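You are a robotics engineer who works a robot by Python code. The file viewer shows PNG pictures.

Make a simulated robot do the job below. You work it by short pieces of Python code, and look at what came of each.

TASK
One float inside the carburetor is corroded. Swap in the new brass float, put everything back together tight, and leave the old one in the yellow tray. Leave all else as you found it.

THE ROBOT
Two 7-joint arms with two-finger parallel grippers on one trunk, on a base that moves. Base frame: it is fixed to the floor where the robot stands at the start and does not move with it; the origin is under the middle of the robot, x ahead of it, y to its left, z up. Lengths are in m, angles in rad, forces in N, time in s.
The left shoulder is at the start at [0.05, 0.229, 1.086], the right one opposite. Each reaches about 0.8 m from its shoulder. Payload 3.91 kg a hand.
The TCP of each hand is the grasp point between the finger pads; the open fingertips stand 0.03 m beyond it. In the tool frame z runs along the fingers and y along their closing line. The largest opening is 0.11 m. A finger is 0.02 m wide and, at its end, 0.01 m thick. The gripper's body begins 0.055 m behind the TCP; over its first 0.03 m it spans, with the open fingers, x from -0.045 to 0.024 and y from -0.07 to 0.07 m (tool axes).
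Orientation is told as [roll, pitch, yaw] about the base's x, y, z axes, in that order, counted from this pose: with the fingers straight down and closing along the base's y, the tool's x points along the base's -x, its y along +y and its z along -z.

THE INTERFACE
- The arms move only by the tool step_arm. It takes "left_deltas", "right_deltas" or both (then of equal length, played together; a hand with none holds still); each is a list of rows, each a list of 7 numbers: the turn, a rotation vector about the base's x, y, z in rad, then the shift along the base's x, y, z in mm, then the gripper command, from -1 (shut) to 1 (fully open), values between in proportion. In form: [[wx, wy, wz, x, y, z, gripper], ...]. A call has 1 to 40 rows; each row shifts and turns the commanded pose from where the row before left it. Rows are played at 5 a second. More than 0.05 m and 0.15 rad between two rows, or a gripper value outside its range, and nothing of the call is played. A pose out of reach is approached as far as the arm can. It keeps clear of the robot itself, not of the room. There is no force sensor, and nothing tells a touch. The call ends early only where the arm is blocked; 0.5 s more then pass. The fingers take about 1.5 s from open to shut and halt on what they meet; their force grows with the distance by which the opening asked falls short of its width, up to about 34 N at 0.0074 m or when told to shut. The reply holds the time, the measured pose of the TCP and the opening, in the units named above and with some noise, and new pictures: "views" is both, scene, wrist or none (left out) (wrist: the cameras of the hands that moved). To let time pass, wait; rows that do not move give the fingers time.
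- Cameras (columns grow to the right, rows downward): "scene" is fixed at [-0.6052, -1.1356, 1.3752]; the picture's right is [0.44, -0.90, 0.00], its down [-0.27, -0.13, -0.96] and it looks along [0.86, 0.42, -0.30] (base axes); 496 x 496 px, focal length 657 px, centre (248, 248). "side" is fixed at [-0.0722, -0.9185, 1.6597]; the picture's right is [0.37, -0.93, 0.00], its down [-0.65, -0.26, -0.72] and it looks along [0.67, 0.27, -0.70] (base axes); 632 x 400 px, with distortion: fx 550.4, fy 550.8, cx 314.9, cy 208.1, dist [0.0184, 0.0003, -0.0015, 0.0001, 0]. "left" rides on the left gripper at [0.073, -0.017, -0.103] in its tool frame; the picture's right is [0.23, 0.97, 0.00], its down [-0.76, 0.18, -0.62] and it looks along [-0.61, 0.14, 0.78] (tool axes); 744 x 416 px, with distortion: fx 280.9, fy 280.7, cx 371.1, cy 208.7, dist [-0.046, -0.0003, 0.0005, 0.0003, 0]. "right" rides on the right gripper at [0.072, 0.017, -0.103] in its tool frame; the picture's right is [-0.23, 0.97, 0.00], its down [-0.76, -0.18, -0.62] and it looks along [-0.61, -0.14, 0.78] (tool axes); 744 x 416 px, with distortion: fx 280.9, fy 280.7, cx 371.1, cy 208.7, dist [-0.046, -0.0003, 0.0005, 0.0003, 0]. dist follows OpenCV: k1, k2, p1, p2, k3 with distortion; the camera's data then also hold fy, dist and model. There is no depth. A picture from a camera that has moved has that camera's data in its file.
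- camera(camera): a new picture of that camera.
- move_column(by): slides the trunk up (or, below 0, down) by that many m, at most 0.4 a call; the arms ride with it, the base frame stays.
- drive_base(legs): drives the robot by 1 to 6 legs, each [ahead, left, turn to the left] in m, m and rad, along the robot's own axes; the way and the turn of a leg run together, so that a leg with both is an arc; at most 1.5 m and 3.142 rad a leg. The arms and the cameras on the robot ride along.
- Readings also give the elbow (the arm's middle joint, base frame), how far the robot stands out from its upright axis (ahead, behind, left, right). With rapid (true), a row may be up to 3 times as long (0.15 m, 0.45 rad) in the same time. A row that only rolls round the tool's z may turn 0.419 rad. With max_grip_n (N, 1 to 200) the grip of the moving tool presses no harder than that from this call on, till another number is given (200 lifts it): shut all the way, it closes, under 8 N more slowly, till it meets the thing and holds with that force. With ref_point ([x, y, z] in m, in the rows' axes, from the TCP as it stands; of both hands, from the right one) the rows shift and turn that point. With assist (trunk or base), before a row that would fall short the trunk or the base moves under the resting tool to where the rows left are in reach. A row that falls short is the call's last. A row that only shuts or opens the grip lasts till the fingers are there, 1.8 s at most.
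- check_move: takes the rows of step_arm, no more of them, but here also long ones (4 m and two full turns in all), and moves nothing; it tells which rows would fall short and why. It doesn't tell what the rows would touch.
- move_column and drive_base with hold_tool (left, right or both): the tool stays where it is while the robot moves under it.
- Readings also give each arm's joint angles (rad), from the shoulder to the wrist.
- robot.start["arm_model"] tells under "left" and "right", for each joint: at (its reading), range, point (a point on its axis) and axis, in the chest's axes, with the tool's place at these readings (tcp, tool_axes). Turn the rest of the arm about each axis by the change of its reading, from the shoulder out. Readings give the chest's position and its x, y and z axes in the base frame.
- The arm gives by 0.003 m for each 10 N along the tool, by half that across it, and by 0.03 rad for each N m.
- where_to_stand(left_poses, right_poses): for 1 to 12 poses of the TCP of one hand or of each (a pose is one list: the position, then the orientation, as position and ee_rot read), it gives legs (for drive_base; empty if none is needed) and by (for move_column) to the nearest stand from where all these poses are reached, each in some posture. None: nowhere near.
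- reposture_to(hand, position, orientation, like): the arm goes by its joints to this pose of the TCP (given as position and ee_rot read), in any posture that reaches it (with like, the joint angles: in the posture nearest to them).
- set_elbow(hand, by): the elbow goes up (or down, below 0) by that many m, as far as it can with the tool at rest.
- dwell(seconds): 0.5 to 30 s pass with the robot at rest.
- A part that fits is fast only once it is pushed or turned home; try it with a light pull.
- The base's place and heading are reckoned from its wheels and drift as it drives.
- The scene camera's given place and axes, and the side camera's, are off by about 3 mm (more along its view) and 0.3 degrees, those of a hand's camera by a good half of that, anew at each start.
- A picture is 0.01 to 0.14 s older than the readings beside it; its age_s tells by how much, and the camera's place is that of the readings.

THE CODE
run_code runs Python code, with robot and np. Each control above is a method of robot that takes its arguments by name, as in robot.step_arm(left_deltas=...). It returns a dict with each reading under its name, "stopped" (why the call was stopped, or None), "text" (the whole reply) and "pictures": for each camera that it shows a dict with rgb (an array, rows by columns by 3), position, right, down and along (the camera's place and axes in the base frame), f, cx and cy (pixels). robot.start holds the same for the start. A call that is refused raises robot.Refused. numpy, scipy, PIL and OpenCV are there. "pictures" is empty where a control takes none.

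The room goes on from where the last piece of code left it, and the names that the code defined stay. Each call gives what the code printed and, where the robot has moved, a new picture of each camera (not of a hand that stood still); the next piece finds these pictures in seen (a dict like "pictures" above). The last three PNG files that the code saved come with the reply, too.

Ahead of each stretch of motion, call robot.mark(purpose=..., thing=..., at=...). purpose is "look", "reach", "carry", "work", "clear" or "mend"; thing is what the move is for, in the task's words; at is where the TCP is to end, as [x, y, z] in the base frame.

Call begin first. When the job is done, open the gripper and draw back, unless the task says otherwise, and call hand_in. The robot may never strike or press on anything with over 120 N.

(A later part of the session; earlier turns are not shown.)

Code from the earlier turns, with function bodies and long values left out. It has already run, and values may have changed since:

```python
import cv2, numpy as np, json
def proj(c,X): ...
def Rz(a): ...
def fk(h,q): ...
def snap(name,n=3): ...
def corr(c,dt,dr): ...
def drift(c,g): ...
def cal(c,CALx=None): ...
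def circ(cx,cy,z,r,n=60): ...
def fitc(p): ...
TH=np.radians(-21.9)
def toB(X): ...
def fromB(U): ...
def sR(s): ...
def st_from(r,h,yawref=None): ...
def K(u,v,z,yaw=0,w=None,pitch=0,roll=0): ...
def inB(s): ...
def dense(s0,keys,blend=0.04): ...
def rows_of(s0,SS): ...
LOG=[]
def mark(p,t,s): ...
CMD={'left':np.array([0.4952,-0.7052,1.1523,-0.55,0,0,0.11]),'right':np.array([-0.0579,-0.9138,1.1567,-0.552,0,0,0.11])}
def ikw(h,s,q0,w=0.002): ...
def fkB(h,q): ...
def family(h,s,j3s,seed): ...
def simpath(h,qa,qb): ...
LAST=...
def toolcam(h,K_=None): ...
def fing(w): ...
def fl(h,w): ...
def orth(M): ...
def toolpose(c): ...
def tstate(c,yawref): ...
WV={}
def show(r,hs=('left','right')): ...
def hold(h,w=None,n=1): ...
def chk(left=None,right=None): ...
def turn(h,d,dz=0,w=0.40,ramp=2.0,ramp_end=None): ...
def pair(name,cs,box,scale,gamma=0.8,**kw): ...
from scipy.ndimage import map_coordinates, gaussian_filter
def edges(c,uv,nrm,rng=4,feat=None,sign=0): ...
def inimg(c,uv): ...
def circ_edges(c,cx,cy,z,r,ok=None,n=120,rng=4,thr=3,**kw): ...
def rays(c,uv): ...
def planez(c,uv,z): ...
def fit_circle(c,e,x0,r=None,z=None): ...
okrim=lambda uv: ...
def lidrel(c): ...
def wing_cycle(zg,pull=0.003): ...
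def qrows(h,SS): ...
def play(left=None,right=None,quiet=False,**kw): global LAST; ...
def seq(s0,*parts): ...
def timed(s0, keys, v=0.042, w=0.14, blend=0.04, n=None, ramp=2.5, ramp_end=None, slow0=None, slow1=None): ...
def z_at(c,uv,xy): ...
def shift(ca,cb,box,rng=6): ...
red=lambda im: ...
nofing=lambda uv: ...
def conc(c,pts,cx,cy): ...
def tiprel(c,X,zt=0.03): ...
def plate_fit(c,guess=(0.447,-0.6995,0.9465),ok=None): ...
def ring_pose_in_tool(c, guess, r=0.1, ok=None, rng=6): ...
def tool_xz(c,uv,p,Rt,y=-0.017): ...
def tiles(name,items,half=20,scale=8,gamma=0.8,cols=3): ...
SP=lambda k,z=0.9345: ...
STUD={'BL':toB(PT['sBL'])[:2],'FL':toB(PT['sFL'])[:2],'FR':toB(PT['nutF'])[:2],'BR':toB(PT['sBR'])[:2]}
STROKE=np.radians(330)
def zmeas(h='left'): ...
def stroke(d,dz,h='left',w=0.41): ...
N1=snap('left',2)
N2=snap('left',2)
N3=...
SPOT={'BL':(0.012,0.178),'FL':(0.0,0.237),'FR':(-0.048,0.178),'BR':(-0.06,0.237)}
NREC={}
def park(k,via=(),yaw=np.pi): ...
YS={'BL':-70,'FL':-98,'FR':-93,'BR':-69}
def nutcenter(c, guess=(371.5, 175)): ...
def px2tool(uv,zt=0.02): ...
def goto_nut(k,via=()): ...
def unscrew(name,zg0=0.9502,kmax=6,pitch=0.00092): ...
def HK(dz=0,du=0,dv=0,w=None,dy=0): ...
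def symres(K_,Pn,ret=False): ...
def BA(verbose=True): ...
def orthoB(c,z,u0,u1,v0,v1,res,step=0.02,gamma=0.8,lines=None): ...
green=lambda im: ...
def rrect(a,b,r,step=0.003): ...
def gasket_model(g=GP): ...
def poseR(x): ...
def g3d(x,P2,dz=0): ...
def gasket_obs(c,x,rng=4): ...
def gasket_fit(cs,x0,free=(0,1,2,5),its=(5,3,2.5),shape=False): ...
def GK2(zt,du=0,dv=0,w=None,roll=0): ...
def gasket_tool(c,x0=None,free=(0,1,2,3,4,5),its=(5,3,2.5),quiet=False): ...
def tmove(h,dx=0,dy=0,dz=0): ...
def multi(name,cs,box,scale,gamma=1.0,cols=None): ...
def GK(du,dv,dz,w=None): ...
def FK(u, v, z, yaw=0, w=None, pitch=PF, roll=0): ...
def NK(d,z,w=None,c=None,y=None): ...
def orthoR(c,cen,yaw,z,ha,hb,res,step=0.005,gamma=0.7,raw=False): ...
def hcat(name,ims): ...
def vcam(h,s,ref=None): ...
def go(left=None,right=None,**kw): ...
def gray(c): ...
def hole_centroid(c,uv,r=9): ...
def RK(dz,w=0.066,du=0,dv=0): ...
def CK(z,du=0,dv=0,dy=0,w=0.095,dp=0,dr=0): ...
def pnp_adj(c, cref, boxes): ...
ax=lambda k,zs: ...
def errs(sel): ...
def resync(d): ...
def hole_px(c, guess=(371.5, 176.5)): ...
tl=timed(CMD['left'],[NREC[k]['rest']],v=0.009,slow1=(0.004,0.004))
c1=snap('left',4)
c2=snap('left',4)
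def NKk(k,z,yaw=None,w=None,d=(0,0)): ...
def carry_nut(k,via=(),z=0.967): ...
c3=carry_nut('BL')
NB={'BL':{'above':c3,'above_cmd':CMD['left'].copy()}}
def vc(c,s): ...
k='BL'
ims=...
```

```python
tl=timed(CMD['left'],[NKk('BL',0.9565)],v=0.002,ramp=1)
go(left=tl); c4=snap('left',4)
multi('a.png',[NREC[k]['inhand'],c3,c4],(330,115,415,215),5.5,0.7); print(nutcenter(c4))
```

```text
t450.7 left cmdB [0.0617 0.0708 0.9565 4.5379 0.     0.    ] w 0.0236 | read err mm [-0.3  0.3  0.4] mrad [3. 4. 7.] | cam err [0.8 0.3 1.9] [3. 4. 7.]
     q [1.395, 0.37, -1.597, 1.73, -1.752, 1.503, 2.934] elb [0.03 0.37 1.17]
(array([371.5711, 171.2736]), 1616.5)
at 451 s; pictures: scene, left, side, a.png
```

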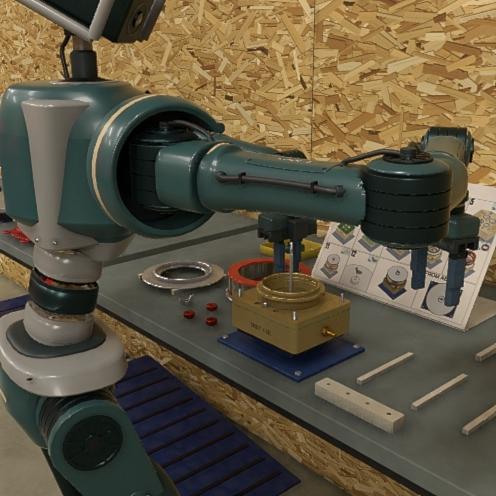

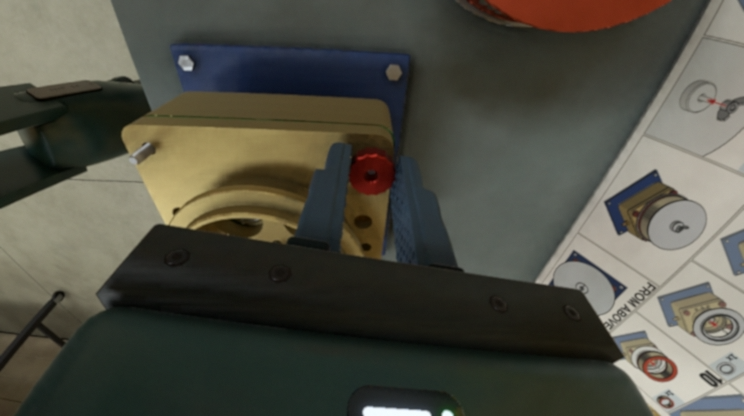

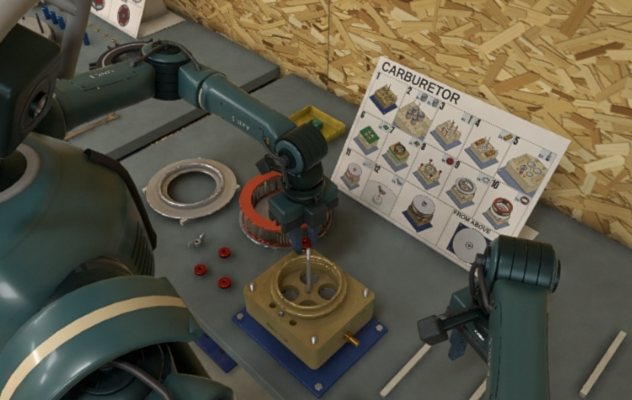

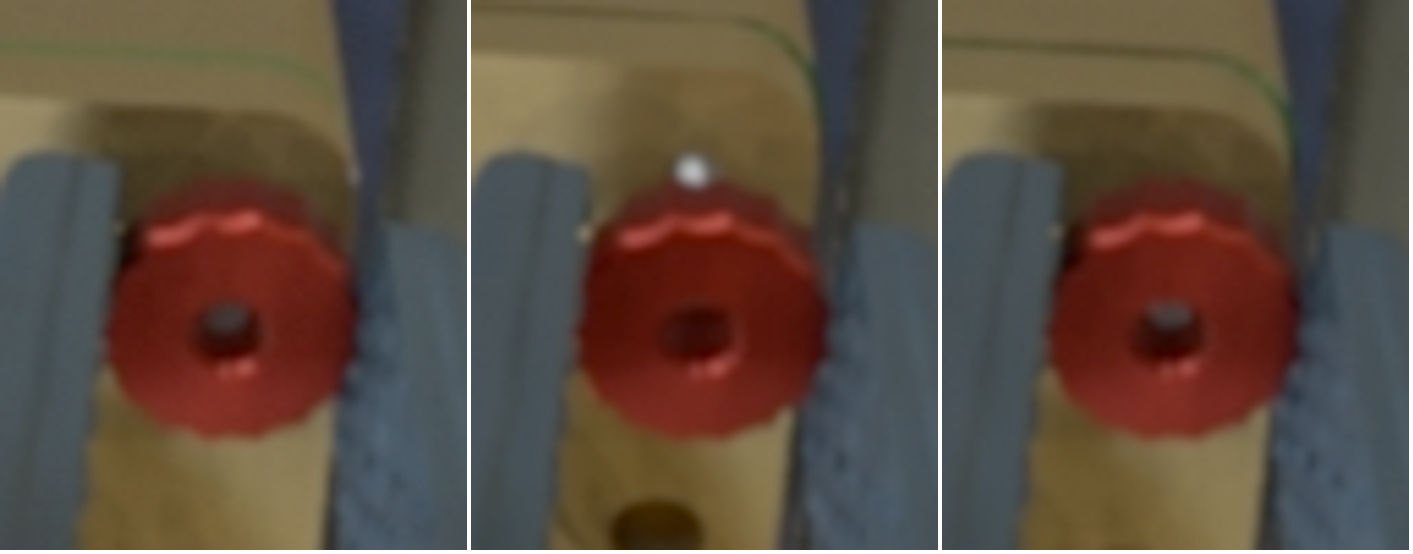

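```python
resync([0,0,0.7,0,0,0])
mark('work','red nut (screw on)',NKk('BL',0.9502))
tl=timed(CMD['left'],[NKk('BL',0.9527)],v=0.002,ramp=1)
go(left=tl); c5=snap('left',4)
t1=turn('left',-STROKE,-0.001,w=0.41,ramp=1.5)
go(left=t1); c6=snap('left',4)
multi('a.png',[c4,c5,c6],(330,115,415,215),5.5,0.7); print(nutcenter(c5),nutcenter(c6))
```

```text
t451.7 left cmdB [0.0617 0.0708 0.9527 4.5379 0.     0.    ] w 0.0236 | read err mm [-0.3  0.8  0.3] mrad [2. 1. 5.] | cam err [-1.6  1.1  1.1] [2. 1. 5.]
     q [1.389, 0.368, -1.602, 1.724, -1.759, 1.501, 2.936] elb [0.03 0.37 1.17]
t455.3 left cmdB [ 0.0617  0.0708  0.9517 -1.2217  0.      0.    ] w 0.0236 | read err mm [-0.   1.8  1.9] mrad [ 2. -0.  4.] | cam err [0.  0.2 1.9] [ 3. -1.  4.]
     q [1.555, 0.346, -1.799, 1.723, -1.625, 1.344, -2.806] elb [0.04 0.36 1.21]
(array([371.7313, 170.8089]), 1611.0) (array([371.8607, 171.0017]), 1627.5)
at 455 s; pictures: scene, left, side, a.png
```

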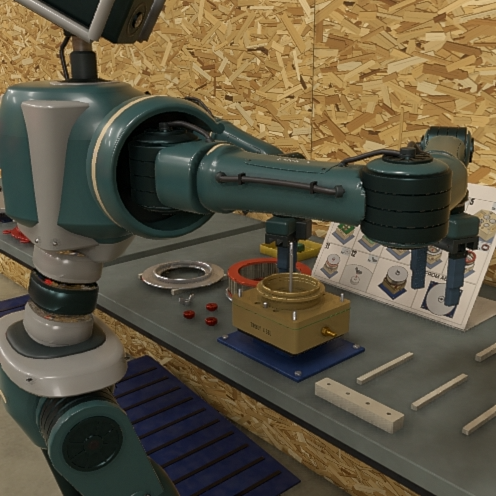

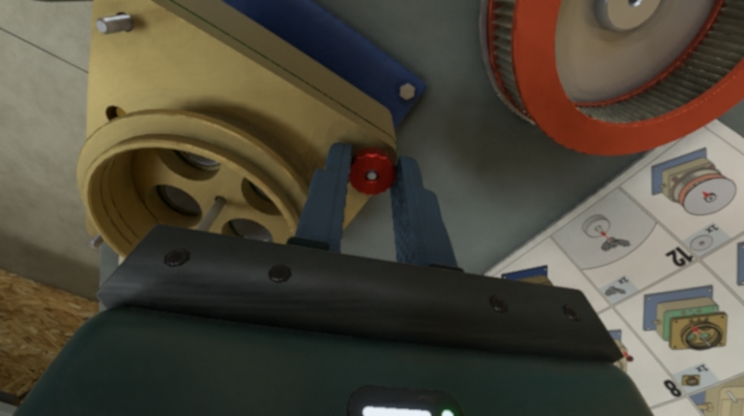

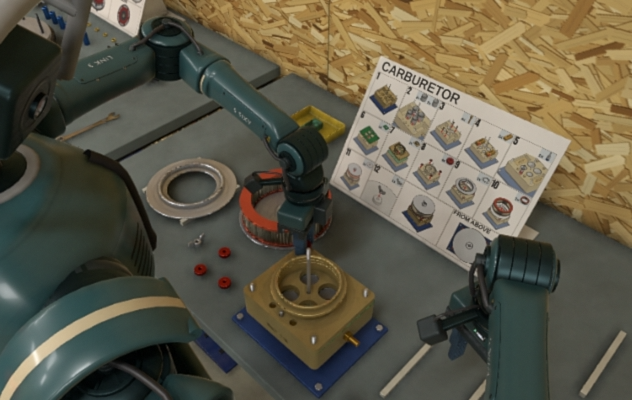

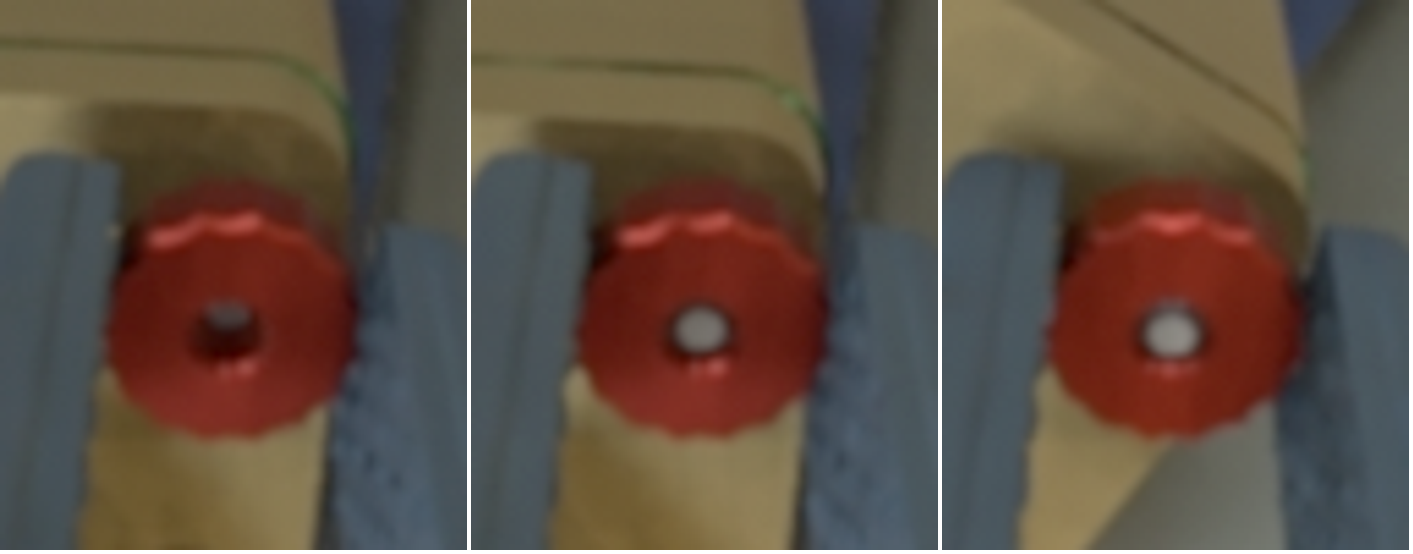

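```python
def studtip(c,guess=(371.4,176.5)):
    I=c['rgb'].astype(float)[...,1]; x0,y0=int(guess[0]),int(guess[1]); r=9; P=I[y0-r:y0+r+1,x0-r:x0+r+1]
    Y,X=np.mgrid[y0-r:y0+r+1,x0-r:x0+r+1]; R_=np.hypot(X-guess[0],Y-guess[1]); b=np.median(P[(R_>7)&(R_<9)]); hi=P[R_<4].max()
    w=np.clip(((P-b)/(hi-b)-0.45)/0.3,0,1)*(R_<7); return np.array([(w*X).sum(),(w*Y).sum()])/w.sum()
def depth(c): 
    n=nutcenter(c)[0]; s=studtip(c,(n[0]-0.4,n[1]+5.3)); return (s-n).round(2)
def lag(): 
    c=CMD['left']; return round(500*((st_from(LAST,'left',c[3])[3]-c[3])+(tstate(WV['left'],c[3])[3]-c[3])),1)
def regrip(k,z,w=0.033,back=STROKE):
    go(left=hold('left',w),quiet=True)
    go(left=turn('left',back,z-CMD['left'][2],w=0.41,ramp=1.5),quiet=True)
    go(left=hold('left',0.0),quiet=True); assert 0.021<LAST['left_width']<0.027,LAST['left_width']
def drive(d,ramp_end=None,w=0.41):
    go(left=turn('left',-d,-0.001*d/2/np.pi,w=w,ramp=1.5,ramp_end=ramp_end),quiet=True); c=snap('left',3)
    print('turned',round(np.degrees(d)),'lag mrad',lag(),'z err',round((zmeas()-CMD['left'][2])*1000,1),'tip-nut px',depth(c),'w',LAST['left_width']); return c
print('tight ref',depth(N1),'now',depth(c5),depth(c6))
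regrip('BL',0.9523); c7a=snap('left',3); c7=drive(STROKE)
regrip('BL',0.9514); c8a=snap('left',3); c8=drive(STROKE)
multi('a.png',[N1,c7a,c7,c8a,c8],(340,135,405,205),4.5,0.7)
```

```text
tight ref [0.08 4.08] now [-0.21  3.76] [-0.35  4.41]
turned 330 lag mrad -1.5 z err -0.3 tip-nut px [-0.32  4.15] w 0.0237
turned 330 lag mrad 3.9 z err 0.7 tip-nut px [-0.93  4.03] w 0.0237
at 472 s; pictures: scene, side, a.png
```

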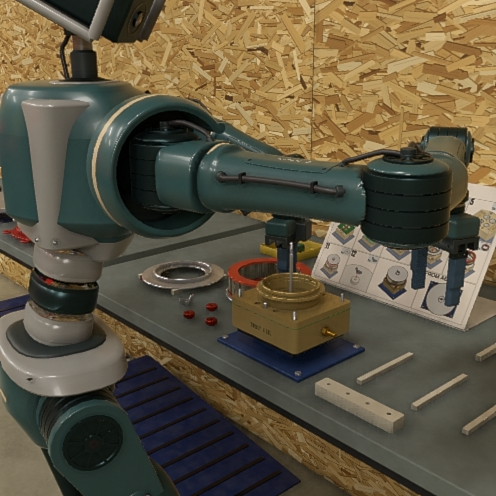

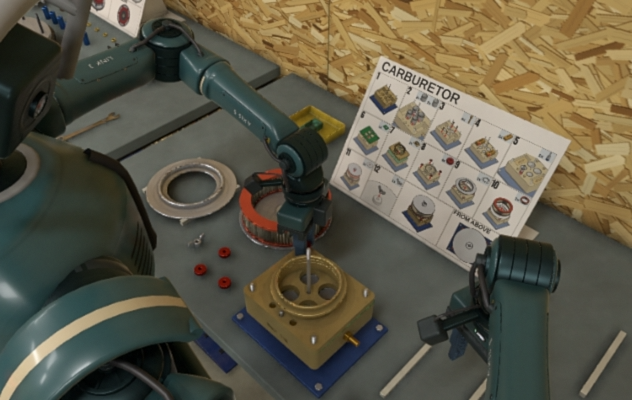

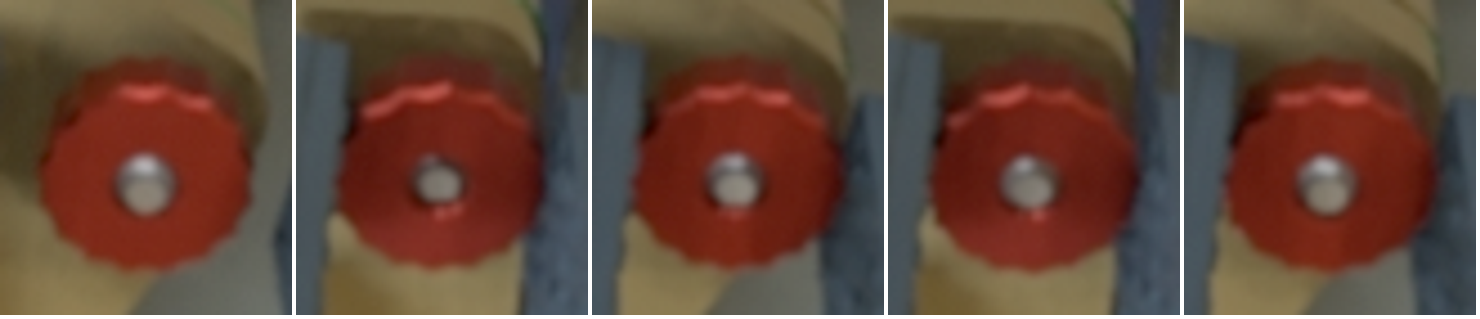

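```python
regrip('BL',0.9505,back=np.radians(240)); cs_=[snap('left',3)]; print(lag())
tot=0
for i in range(6):
    cs_.append(drive(np.radians(40),w=0.25)); tot+=40
    if lag()>11: break
print(tot)
multi('a.png',[N1]+cs_,(340,135,405,205),4.5,0.7,cols=4)
```

```text
7.6
turned 40 lag mrad 0.1 z err 0.3 tip-nut px [0.33 6.87] w 0.0235
turned 40 lag mrad 2.6 z err 0.9 tip-nut px [0.53 5.77] w 0.0235
turned 40 lag mrad 8.7 z err 0.4 tip-nut px [0.2  4.48] w 0.0235
turned 40 lag mrad 10.1 z err 0.7 tip-nut px [-0.7   4.42] w 0.0235
turned 40 lag mrad 5.7 z err 0.6 tip-nut px [0.   4.19] w 0.0234
turned 40 lag mrad 17.8 z err 0.8 tip-nut px [-0.48  3.7 ] w 0.0234
240
at 484 s; pictures: scene, side, a.png
```

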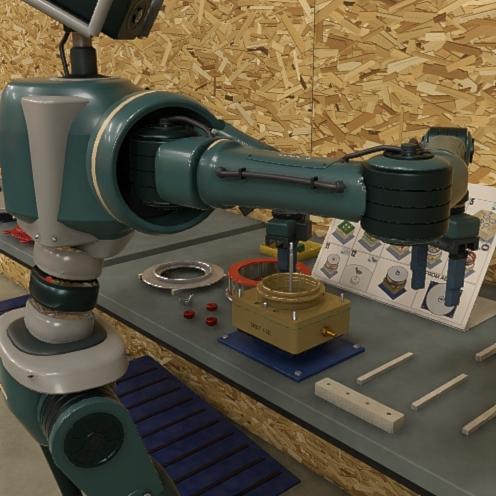

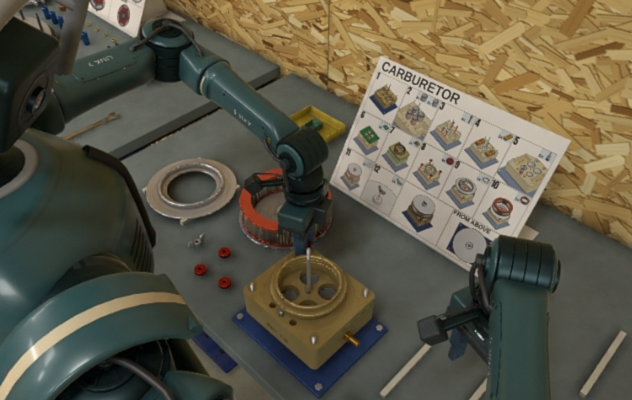

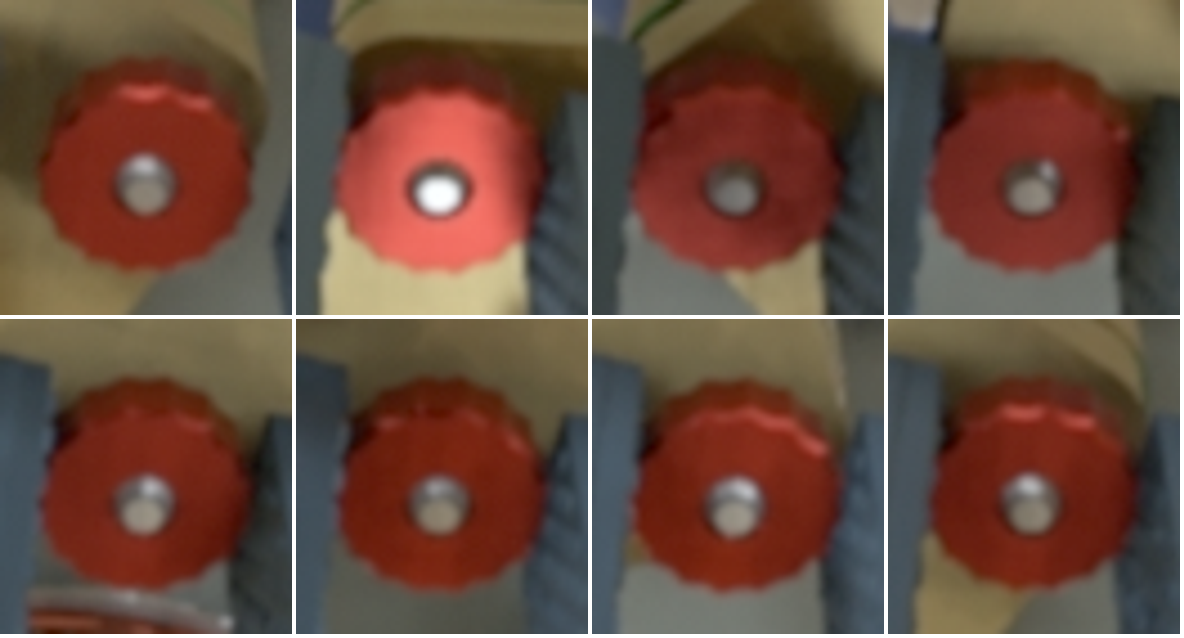

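```python
TCL=toolcam('left')
def knurl(c,zt=0.0185,full=False):
    # outline radius of the nut's top face against angle in the tool frame (near half, against the background)
    tc=TCL; n=nutcenter(c)[0]; cen=px2tool(n+[-0.5,4.6],zt)
    th=np.radians(np.arange(0,360,1.5)); rr=np.arange(0.0100,0.0145,0.0001)
    P=cen[None,None]+np.stack([np.cos(th)[:,None]*rr,np.sin(th)[:,None]*rr,0*th[:,None]*rr],-1)
    uv=proj(tc,P.reshape(-1,3)).reshape(len(th),len(rr),2); im=c['rgb'].astype(float)
    f=im[...,1]/(im[...,0]+8); G=map_coordinates(f,[uv[...,1],uv[...,0]],order=3)
    g=gaussian_filter(G,(0,3),order=(0,1),mode='nearest'); r=(np.clip(g,0,None)**3*rr).sum(1)/(np.clip(g,0,None)**3).sum(1).clip(1e-12)
    m=(np.cos(th-np.pi+0.15)>0.55)
    out=[]
    for N in range(12,26):
        A=np.c_[np.ones(m.sum()),np.cos(th[m]),np.sin(th[m]),np.cos(2*th[m]),np.sin(2*th[m]),np.cos(N*th[m]),np.sin(N*th[m])]
        x=np.linalg.lstsq(A,r[m],rcond=None)[0]; out.append((N,np.hypot(*x[-2:])*1000,np.degrees(np.arctan2(x[-1],x[-2]))/N))
    return np.array(out)
allc=[N1,c5,c6,c7a,c7,c8a,c8]+cs_
O=np.array([knurl(c) for c in allc]); print(np.c_[O[0,:,0],O[:,:,1].mean(0)].round(3).T)
i=O[:,:,1].mean(0).argmax(); NT=int(O[0,i,0]); print(NT,O[:,i,1].round(2),O[:,i,2].round(1))
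```

```text
[[12.    13.    14.    15.    16.    17.    18.    19.    20.    21.    22.    23.    24.    25.   ]
 [ 0.034  0.042  0.112  0.173  0.197  0.159  0.087  0.027  0.032  0.034  0.018  0.025  0.03   0.022]]
16 [0.2  0.19 0.19 0.19 0.19 0.18 0.19 0.22 0.23 0.19 0.17 0.21 0.2  0.2 ] [-3.8 -1.9 -1.2 -9.6 -9.3  6.8  7.9 -0.4 -2.2 -0.6  0.4  0.2 -5.  -2.8]
at 484 s; pictures: none, as the robot has not moved
```

```python
def ph(c): 
    o=knurl(c); return round(o[4,2],1)
ca=snap('left',8); cb=drive(np.radians(11),w=0.1); cb=snap('left',8)
print(ph(ca),ph(cb),LAST['left_joint angles'])
multi('a.png',[N1,ca,cb],(340,135,405,205),7,0.7)
```

```text
turned 11 lag mrad 15.7 z err 0.8 tip-nut px [-0.75  3.53] w 0.0234
-2.7 -4.1 [1.527, 0.349, -1.794, 1.714, -1.648, 1.337, -2.99]
at 485 s; pictures: scene, left, side, a.png
```

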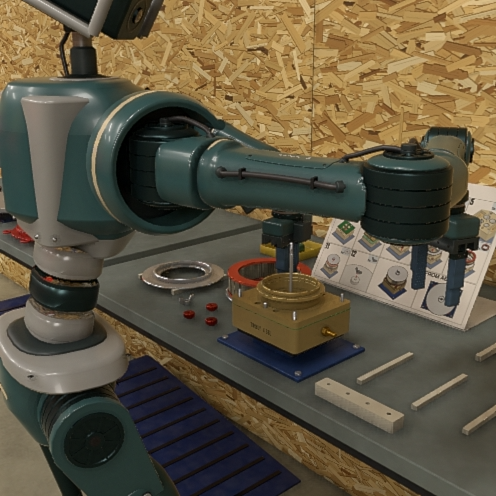

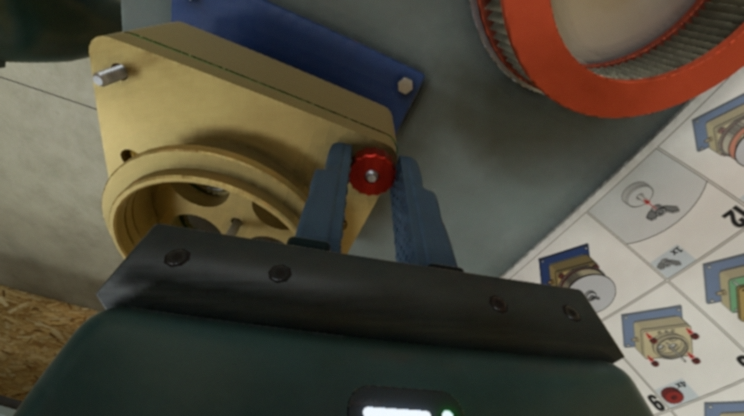

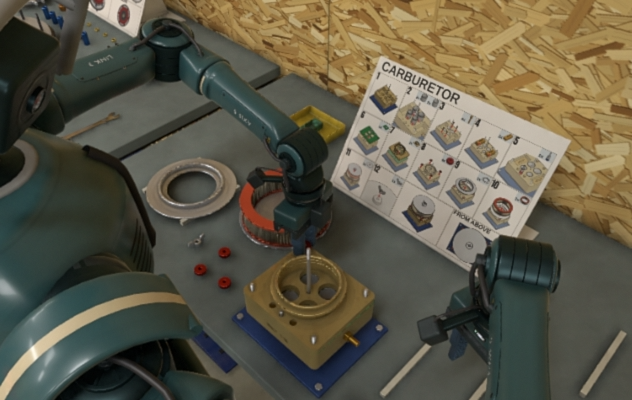

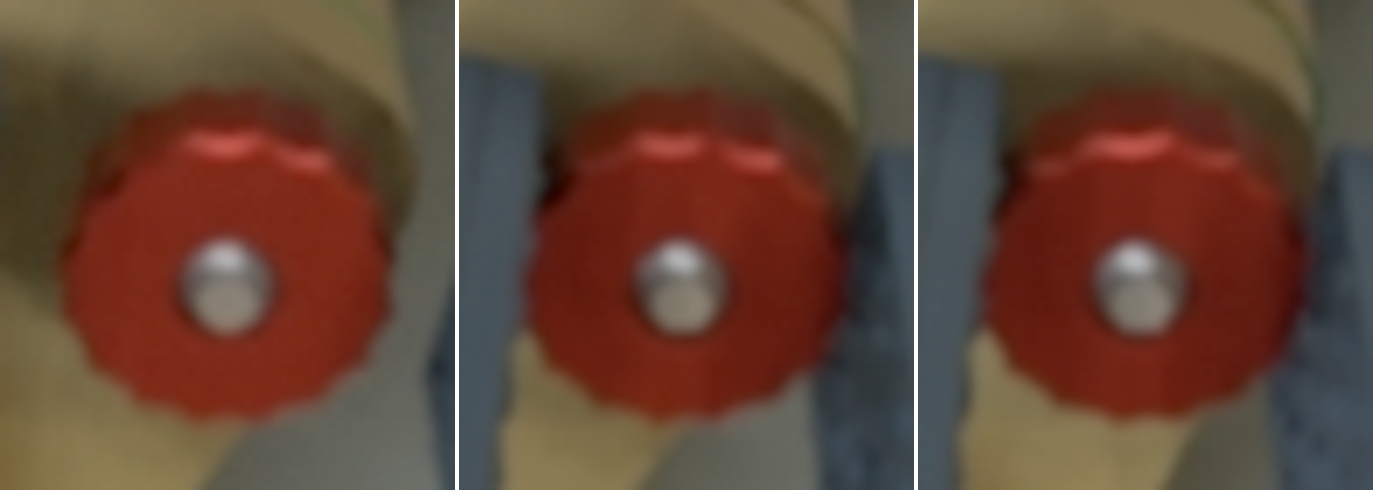

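```python
for t,d in LOG:
    if 'left' in d and len(d['left'])==3 and (t<125 or t>449):
        c,r,cm=d['left']; b=inB(c)
        if b[2]>0.94 and abs(b[0])<0.07 and abs(b[1])<0.08 and (b[2]<0.96 or t<64): print(t,b[[0,1,2]].round(4),'yaw',round(np.degrees(b[3])),'w',r[6],'z',round((r[2]-c[2])*1000,1),None if cm is None else round((cm[2]-c[2])*1000,1),'lag',round((r[3]-c[3])*1000),None if cm is None else round((cm[3]-c[3])*1000))
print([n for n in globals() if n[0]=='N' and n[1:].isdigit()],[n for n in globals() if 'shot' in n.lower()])
```

```text
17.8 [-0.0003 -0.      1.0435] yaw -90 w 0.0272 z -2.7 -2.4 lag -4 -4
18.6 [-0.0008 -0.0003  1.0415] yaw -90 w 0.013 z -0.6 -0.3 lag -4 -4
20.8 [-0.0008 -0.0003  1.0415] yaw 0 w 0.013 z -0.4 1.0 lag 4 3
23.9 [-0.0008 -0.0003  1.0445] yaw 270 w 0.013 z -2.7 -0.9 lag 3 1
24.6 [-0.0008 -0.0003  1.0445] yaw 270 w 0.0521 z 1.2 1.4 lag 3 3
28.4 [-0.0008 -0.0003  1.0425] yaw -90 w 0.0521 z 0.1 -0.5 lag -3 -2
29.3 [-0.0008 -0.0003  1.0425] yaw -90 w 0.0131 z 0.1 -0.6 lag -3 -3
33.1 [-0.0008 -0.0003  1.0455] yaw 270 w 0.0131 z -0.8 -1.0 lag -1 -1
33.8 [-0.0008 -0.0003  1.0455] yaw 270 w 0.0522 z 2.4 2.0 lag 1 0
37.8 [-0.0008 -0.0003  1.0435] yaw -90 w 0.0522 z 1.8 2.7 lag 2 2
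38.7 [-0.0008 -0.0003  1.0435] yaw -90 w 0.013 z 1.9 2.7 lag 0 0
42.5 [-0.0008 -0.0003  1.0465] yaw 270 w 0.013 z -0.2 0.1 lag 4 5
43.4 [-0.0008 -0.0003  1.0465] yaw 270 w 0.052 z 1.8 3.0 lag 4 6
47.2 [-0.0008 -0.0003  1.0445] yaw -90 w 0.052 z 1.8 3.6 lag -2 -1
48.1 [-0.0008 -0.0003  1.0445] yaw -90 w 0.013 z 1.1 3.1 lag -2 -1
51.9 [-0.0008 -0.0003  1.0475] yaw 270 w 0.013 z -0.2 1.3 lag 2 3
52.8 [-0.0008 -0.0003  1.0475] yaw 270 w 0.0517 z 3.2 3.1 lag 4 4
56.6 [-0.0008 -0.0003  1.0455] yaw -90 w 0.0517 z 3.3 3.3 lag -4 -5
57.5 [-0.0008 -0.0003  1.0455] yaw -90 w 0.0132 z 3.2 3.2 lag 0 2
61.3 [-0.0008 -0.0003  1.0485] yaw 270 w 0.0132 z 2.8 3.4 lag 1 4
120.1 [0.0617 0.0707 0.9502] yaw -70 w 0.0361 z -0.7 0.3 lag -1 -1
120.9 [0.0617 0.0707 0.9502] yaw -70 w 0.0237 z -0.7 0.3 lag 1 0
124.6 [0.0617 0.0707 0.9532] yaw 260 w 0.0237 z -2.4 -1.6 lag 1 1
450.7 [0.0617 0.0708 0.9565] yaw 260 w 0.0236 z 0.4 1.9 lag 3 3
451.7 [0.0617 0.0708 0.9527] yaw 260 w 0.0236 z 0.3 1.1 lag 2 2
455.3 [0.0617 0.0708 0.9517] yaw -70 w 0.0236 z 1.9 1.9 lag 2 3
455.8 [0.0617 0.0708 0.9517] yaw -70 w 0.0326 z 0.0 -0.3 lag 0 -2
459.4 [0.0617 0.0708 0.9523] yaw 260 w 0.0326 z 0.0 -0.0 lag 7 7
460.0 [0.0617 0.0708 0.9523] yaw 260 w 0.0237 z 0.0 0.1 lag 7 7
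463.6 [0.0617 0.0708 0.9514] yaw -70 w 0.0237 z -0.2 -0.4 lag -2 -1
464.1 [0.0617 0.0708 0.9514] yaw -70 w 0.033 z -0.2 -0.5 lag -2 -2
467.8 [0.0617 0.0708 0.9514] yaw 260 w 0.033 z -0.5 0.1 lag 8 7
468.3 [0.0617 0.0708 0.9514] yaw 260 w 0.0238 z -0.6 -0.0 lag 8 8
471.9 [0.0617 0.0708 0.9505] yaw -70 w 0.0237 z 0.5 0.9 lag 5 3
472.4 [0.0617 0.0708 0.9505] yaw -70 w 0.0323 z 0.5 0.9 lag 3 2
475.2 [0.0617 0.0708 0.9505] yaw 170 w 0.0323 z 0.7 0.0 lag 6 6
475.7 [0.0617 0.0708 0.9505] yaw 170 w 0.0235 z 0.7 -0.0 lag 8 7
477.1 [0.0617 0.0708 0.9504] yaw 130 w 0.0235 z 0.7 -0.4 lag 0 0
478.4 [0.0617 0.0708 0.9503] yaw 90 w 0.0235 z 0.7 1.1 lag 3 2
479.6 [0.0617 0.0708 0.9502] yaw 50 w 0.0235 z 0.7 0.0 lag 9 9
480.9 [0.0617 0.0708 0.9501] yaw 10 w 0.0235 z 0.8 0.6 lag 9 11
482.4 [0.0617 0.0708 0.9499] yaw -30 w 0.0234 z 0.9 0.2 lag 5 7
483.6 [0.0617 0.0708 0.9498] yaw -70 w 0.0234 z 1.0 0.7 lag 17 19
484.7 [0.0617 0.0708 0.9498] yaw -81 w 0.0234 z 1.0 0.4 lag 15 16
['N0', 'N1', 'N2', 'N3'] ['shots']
at 485 s; pictures: none, as the robot has not moved
```

```python
go(left=hold('left',0.033),quiet=True); cc_=snap('left',10); print(lag(),ph(cb),ph(cc_),[ph(x) for x in (N1,N2,N3)])
def prot(c):
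    # stud tip (flat face) against the centre of the nut's top outline, in the tool frame
    zt=0.0185; n=nutcenter(c)[0]; cen=px2tool(n+[-0.5,4.6],zt); im=c['rgb'].astype(float)
    for it in range(2):
        th=np.radians(np.arange(0,360,1.5)); rr=np.arange(0.0100,0.0145,0.0001)
        P=cen[None,None]+np.stack([np.cos(th)[:,None]*rr,np.sin(th)[:,None]*rr,0*th[:,None]*rr],-1)
        uv=proj(TCL,P.reshape(-1,3)).reshape(len(th),len(rr),2); f=im[...,1]/(im[...,0]+8); G=map_coordinates(f,[uv[...,1],uv[...,0]],order=3)
        g=np.clip(gaussian_filter(G,(0,3),order=(0,1),mode='nearest'),0,None)**3; r=(g*rr).sum(1)/g.sum(1).clip(1e-12)
        m=np.cos(th-np.pi+0.15)>0.3
        A=np.c_[np.cos(th[m]),np.sin(th[m]),np.cos(16*th[m]),np.sin(16*th[m])]; x=np.linalg.lstsq(A,r[m]-0.0121,rcond=None)[0]; cen[:2]+=x[:2]
    # near edge of the stud tip
    rr=np.arange(0.001,0.006,0.00005); out=[]
    for a in np.radians(np.arange(150,200,5)):
        uv=proj(TCL,cen+np.c_[np.cos(a)*rr,np.sin(a)*rr,0*rr]); G=map_coordinates(im[...,1],[uv[:,1],uv[:,0]],order=3); g=np.clip(-gaussian_filter(G,4,order=1,mode='nearest'),0,None)**4; out.append((g*rr).sum()/g.sum())
    return round(np.mean(out)*1000,2)
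print([prot(c) for c in (N1,N2,N3)],[prot(c) for c in (c5,c6,c7a,c7,c8a,c8)],[prot(c) for c in cs_+[ca,cb,cc_]])
multi('a.png',[N1,cb,cc_],(340,135,405,205),7,0.7)
```

```text
4.2 -4.1 -5.6 [np.float64(-3.8), np.float64(-2.0), np.float64(-1.7)]
[np.float64(3.86), np.float64(3.84), np.float64(3.35)] [np.float64(2.24), np.float64(2.65), np.float64(2.64), np.float64(3.11), np.float64(3.16), np.float64(3.72)] [np.float64(3.57), np.float64(3.72), np.float64(3.7), np.float64(3.75), np.float64(3.64), np.float64(4.03), np.float64(3.99), np.float64(3.99), np.float64(4.14), np.float64(4.13)]
at 485 s; pictures: scene, left, side, a.png
```

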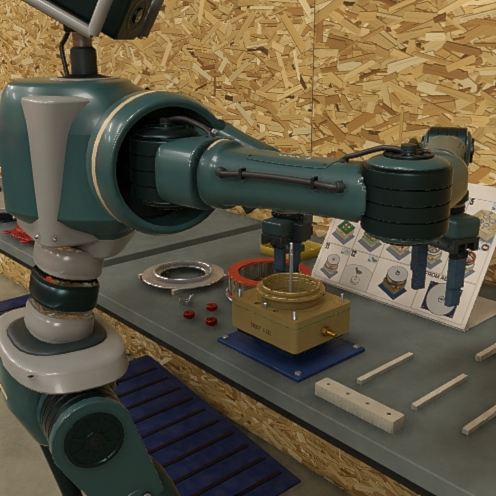

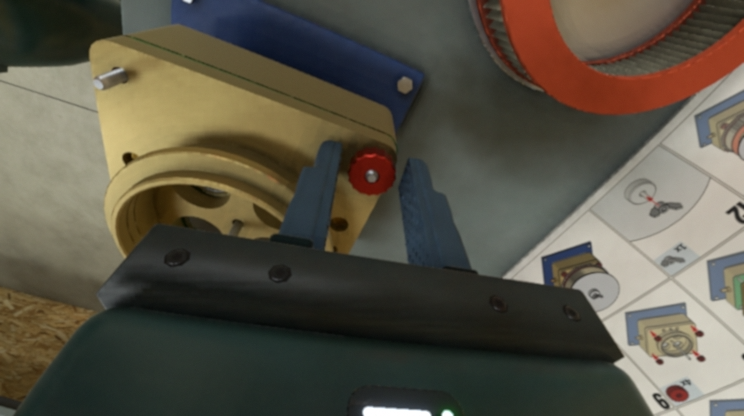

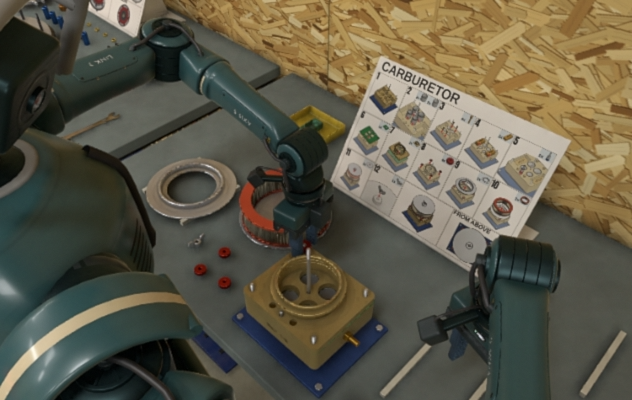

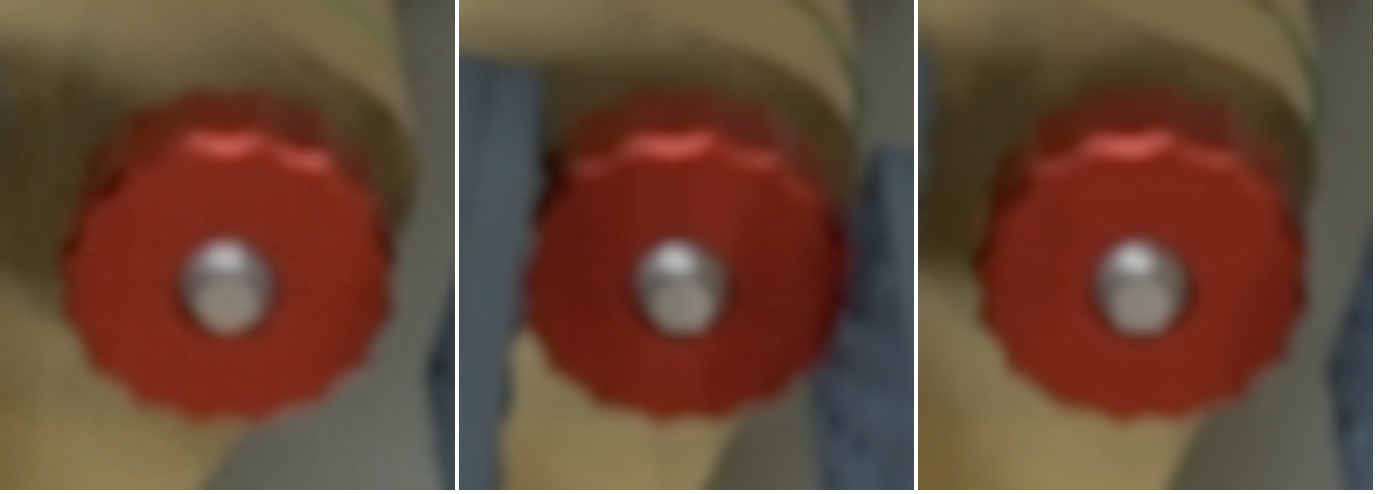

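```python
def fetch(k,via=()):
    s=inB(CMD['left']); u,v=SPOT[k]; y0=s[3]; f=lambda a:y0+a*(np.pi-y0)
    keys=[K(s[0],s[1],0.995 if not via else via[0][2],y0+0.1,0.036)]+[K(p[0],p[1],p[2],f(p[3])) for p in via]+[K(u,v,0.975,np.pi-0.45),K(u,v,0.90,np.pi),K(u,v,0.8513,np.pi)]
    tl=timed(CMD['left'],keys,w=0.3,blend=[0.015]+[0.04]*len(via)+[0.04,0.01],slow0=(0.012,0.008),slow1=(0.012,0.007))
    print(len(tl)); mark('reach','red nut',tl[-1]); go(left=tl,rapid=True)
    c1=snap('left',3); n=nutcenter(c1)[0]; print('nut at',n)
    if np.abs(n-[371.6,171.6]).max()>3: return c1,False
    go(left=hold('left',0.0),quiet=True); c2=snap('left',3); print('gripped',LAST['left_width'],nutcenter(c2)[0]); return c2,0.0225<LAST['left_width']<0.0245
def local_off(k,c):
    A,a,b=orthoR(vc(NREC[k]['inhand'],NREC[k]['free']),STUD[k],0,0.9198,0.04,0.04,0.0002,raw=True); B,_,_=orthoR(vc(c,CMD['left']),STUD[k],0,0.9198,0.04,0.04,0.0002,raw=True)
    hcat('a.png',[orthoR(vc(NREC[k]['inhand'],NREC[k]['free']),STUD[k],0,0.9198,0.04,0.04,0.000115,gamma=0.6),orthoR(vc(c,CMD['left']),STUD[k],0,0.9198,0.04,0.04,0.000115,gamma=0.6)])
k='FR'
c,ok=fetch(k)
assert ok
c3=carry_nut(k,via=[(-0.075,0.0,1.012,0.8)]); NB[k]={'above':c3}
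local_off(k,c3); print(nutcenter(c3))
```

```text
24
t490.4 left cmdB [-0.048   0.178   0.8513  3.1416  0.      0.    ] w 0.0359 | read err mm [-1.   0.6 -0.7] mrad [-1.  5. -1.] | cam err [-0.   1.4 -0.4] [-2.  4.  3.]
     q [1.197, 0.675, -1.871, 2.142, -2.119, 1.304, 1.752] elb [-0.01  0.46  1.13]
nut at [373.4369 174.078 ]
gripped 0.0235 [372.0442 172.0513]
15
t494.6 left cmdB [-0.0633 -0.0728  0.967   4.1364  0.      0.    ] w 0.0235 | read err mm [ 0.3 -0.3 -0.8] mrad [4. 5. 1.] | cam err [-0.3 -0.1 -1. ] [ 5.  3. -1.]
     q [1.372, -0.127, -1.614, 1.587, -1.766, 1.553, 2.887] elb [0.01 0.22 1.16]
(array([372.4812, 171.3335]), 1573.0)
at 495 s; pictures: scene, left, side, a.png
```

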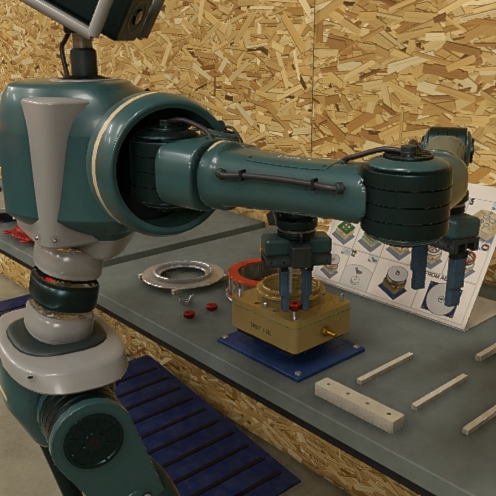

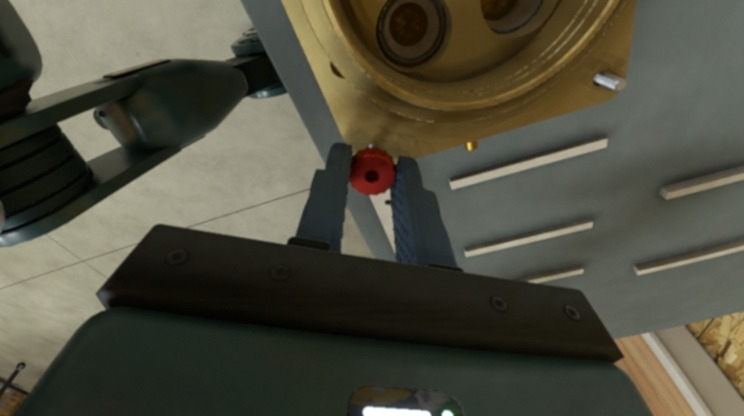

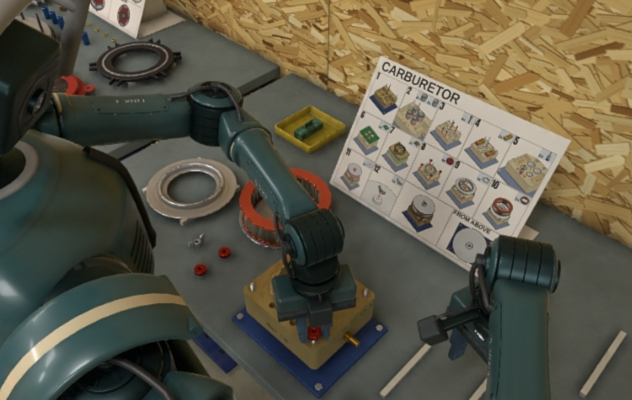

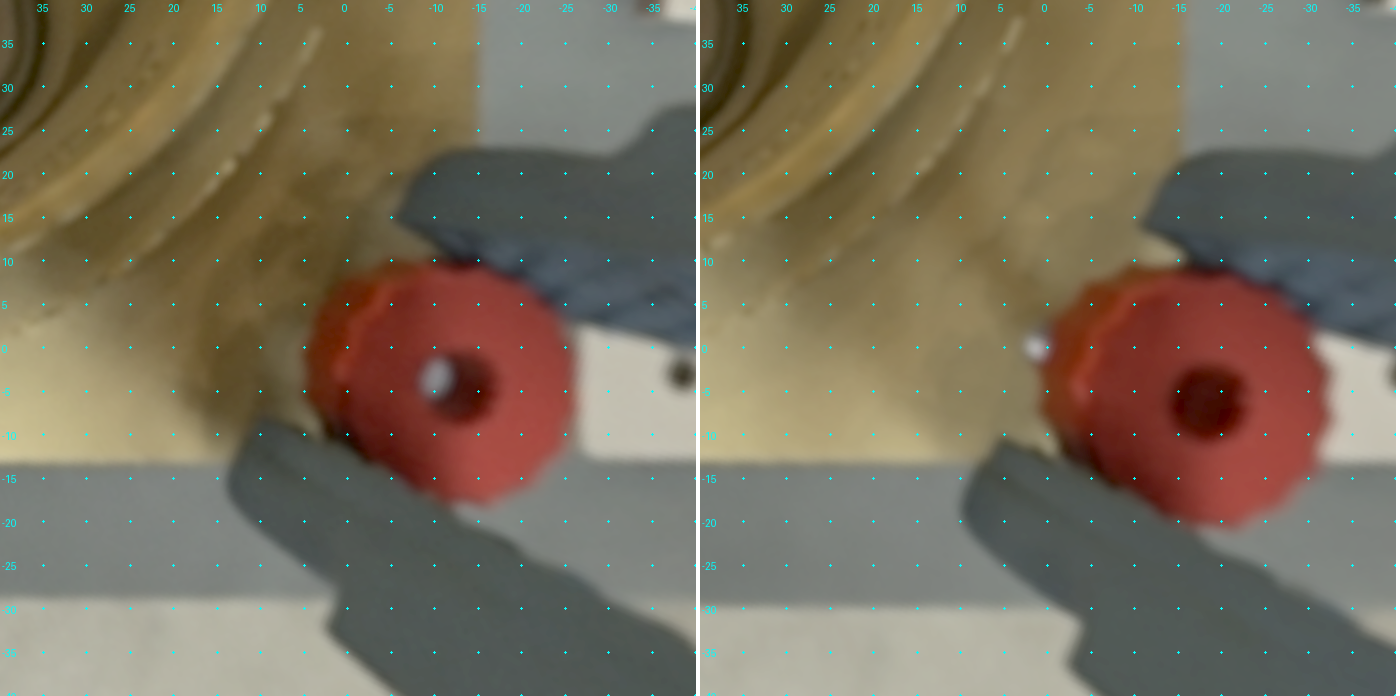

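```python
def drive(d,ramp_end=None,w=0.41):
    go(left=turn('left',-d,-0.001*d/2/np.pi,w=w,ramp=1.5,ramp_end=ramp_end),quiet=True); c=snap('left',4)
    print('turned',round(np.degrees(d)),'lag mrad',lag(),'z err',round((zmeas()-CMD['left'][2])*1000,1),'stud out',prot(c),'knurl',ph(c),'w',LAST['left_width']); return c
def screw(k,n=4,st=np.radians(300)):
    mark('work','red nut (screw on)',NKk(k,0.9502))
    go(left=timed(CMD['left'],[NKk(k,0.9527)],v=0.0025,ramp=1),quiet=True); c=snap('left',3); e=(zmeas()-CMD['left'][2])*1000
    print('on stud: z err',round(e,1),'stud out',prot(c),'knurl',ph(c)); pics=[c]
    if e>3: return pics
    for i in range(n):
        if i: regrip(k,0.9532-0.00083*i,back=st); print('   regrip lag',lag(),'knurl',ph(WV['left']))
        pics.append(drive(st,ramp_end=4 if i==3 else None))
        if lag()>13: break
    return pics
P=screw('FR'); NB['FR']['pics']=P
multi('a.png',P,(340,135,405,205),4.5,0.7)
```

```text
on stud: z err 0.5 stud out 1.99 knurl 0.8
turned 300 lag mrad 0.4 z err 0.6 stud out 2.78 knurl 0.1 w 0.0235
   regrip lag 4.8 knurl 7.4
turned 300 lag mrad -3.3 z err 0.7 stud out 3.31 knurl 7.5 w 0.0233
   regrip lag 4.5 knurl -7.0
turned 300 lag mrad -3.0 z err 0.3 stud out 3.83 knurl -7.9 w 0.0232
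   regrip lag 5.5 knurl 1.7
turned 300 lag mrad 14.7 z err 0.8 stud out 4.01 knurl -4.4 w 0.0235
at 524 s; pictures: scene, left, side, a.png
```

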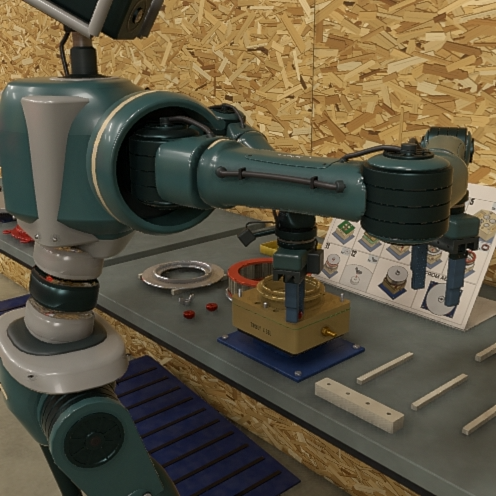

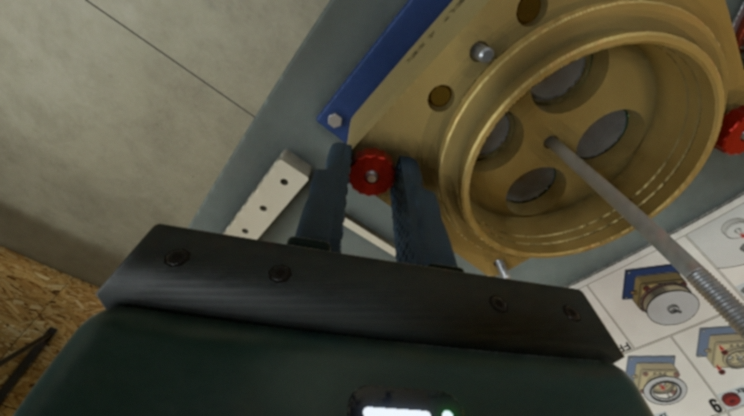

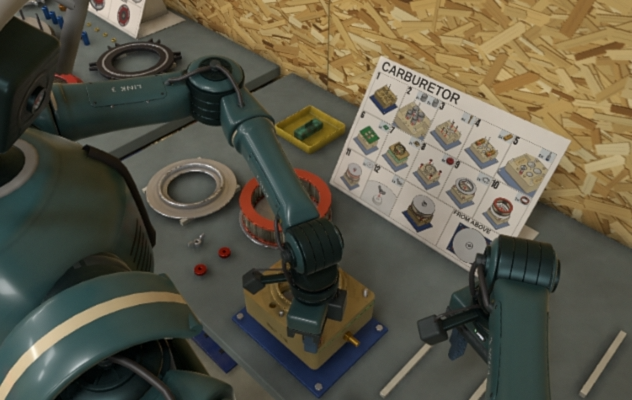

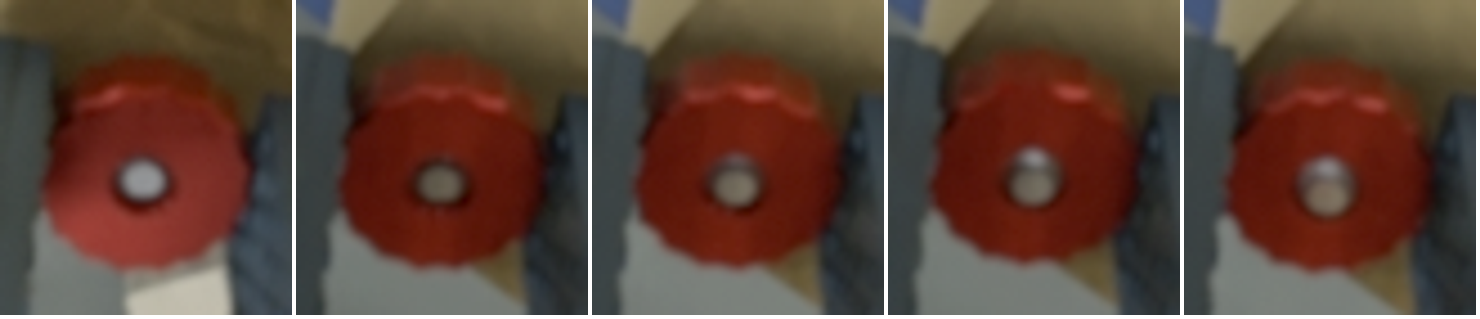

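```python
mark('clear','red nut',NKk('FR',1.0))
go(left=hold('left',0.033),quiet=True); c=snap('left',6); print('released: lag',lag(),'stud out',prot(c),'knurl',ph(c)); NB['FR']['end']=c; NB['BL']['end']=cc_
k='FL'
c,ok=fetch(k,via=[(-0.072,-0.06,1.012,0.03),(-0.075,0.04,1.012,0.3)])
assert ok
c3=carry_nut(k); NB[k]={'above':c3}
local_off(k,c3); print(nutcenter(c3))
```

```text
released: lag -1.5 stud out 4.09 knurl -5.2
23
t529.1 left cmdB [0.     0.237  0.8513 3.1416 0.     0.    ] w 0.0364 | read err mm [ 0.2 -1.5  0.7] mrad [-0.  1.  0.] | cam err [-0.9  0.1  0.6] [ 3.  2. -2.]
     q [1.34, 0.848, -1.97, 2.091, -2.016, 1.169, 1.534] elb [-0.03  0.51  1.17]
nut at [371.0426 172.9556]
gripped 0.0233 [371.821  172.1515]
14
t533.0 left cmdB [-0.0628  0.0712  0.967   4.0492  0.      0.    ] w 0.0233 | read err mm [ 0.1  0.3 -0.4] mrad [-2.  2.  2.] | cam err [-0.4  0.3 -0.2] [-0.  2.  1.]
     q [1.503, 0.314, -1.747, 2.105, -1.731, 1.433, 2.885] elb [0.04 0.35 1.2 ]
(array([371.8247, 171.7021]), 1608.0)
at 533 s; pictures: scene, left, side, a.png
```

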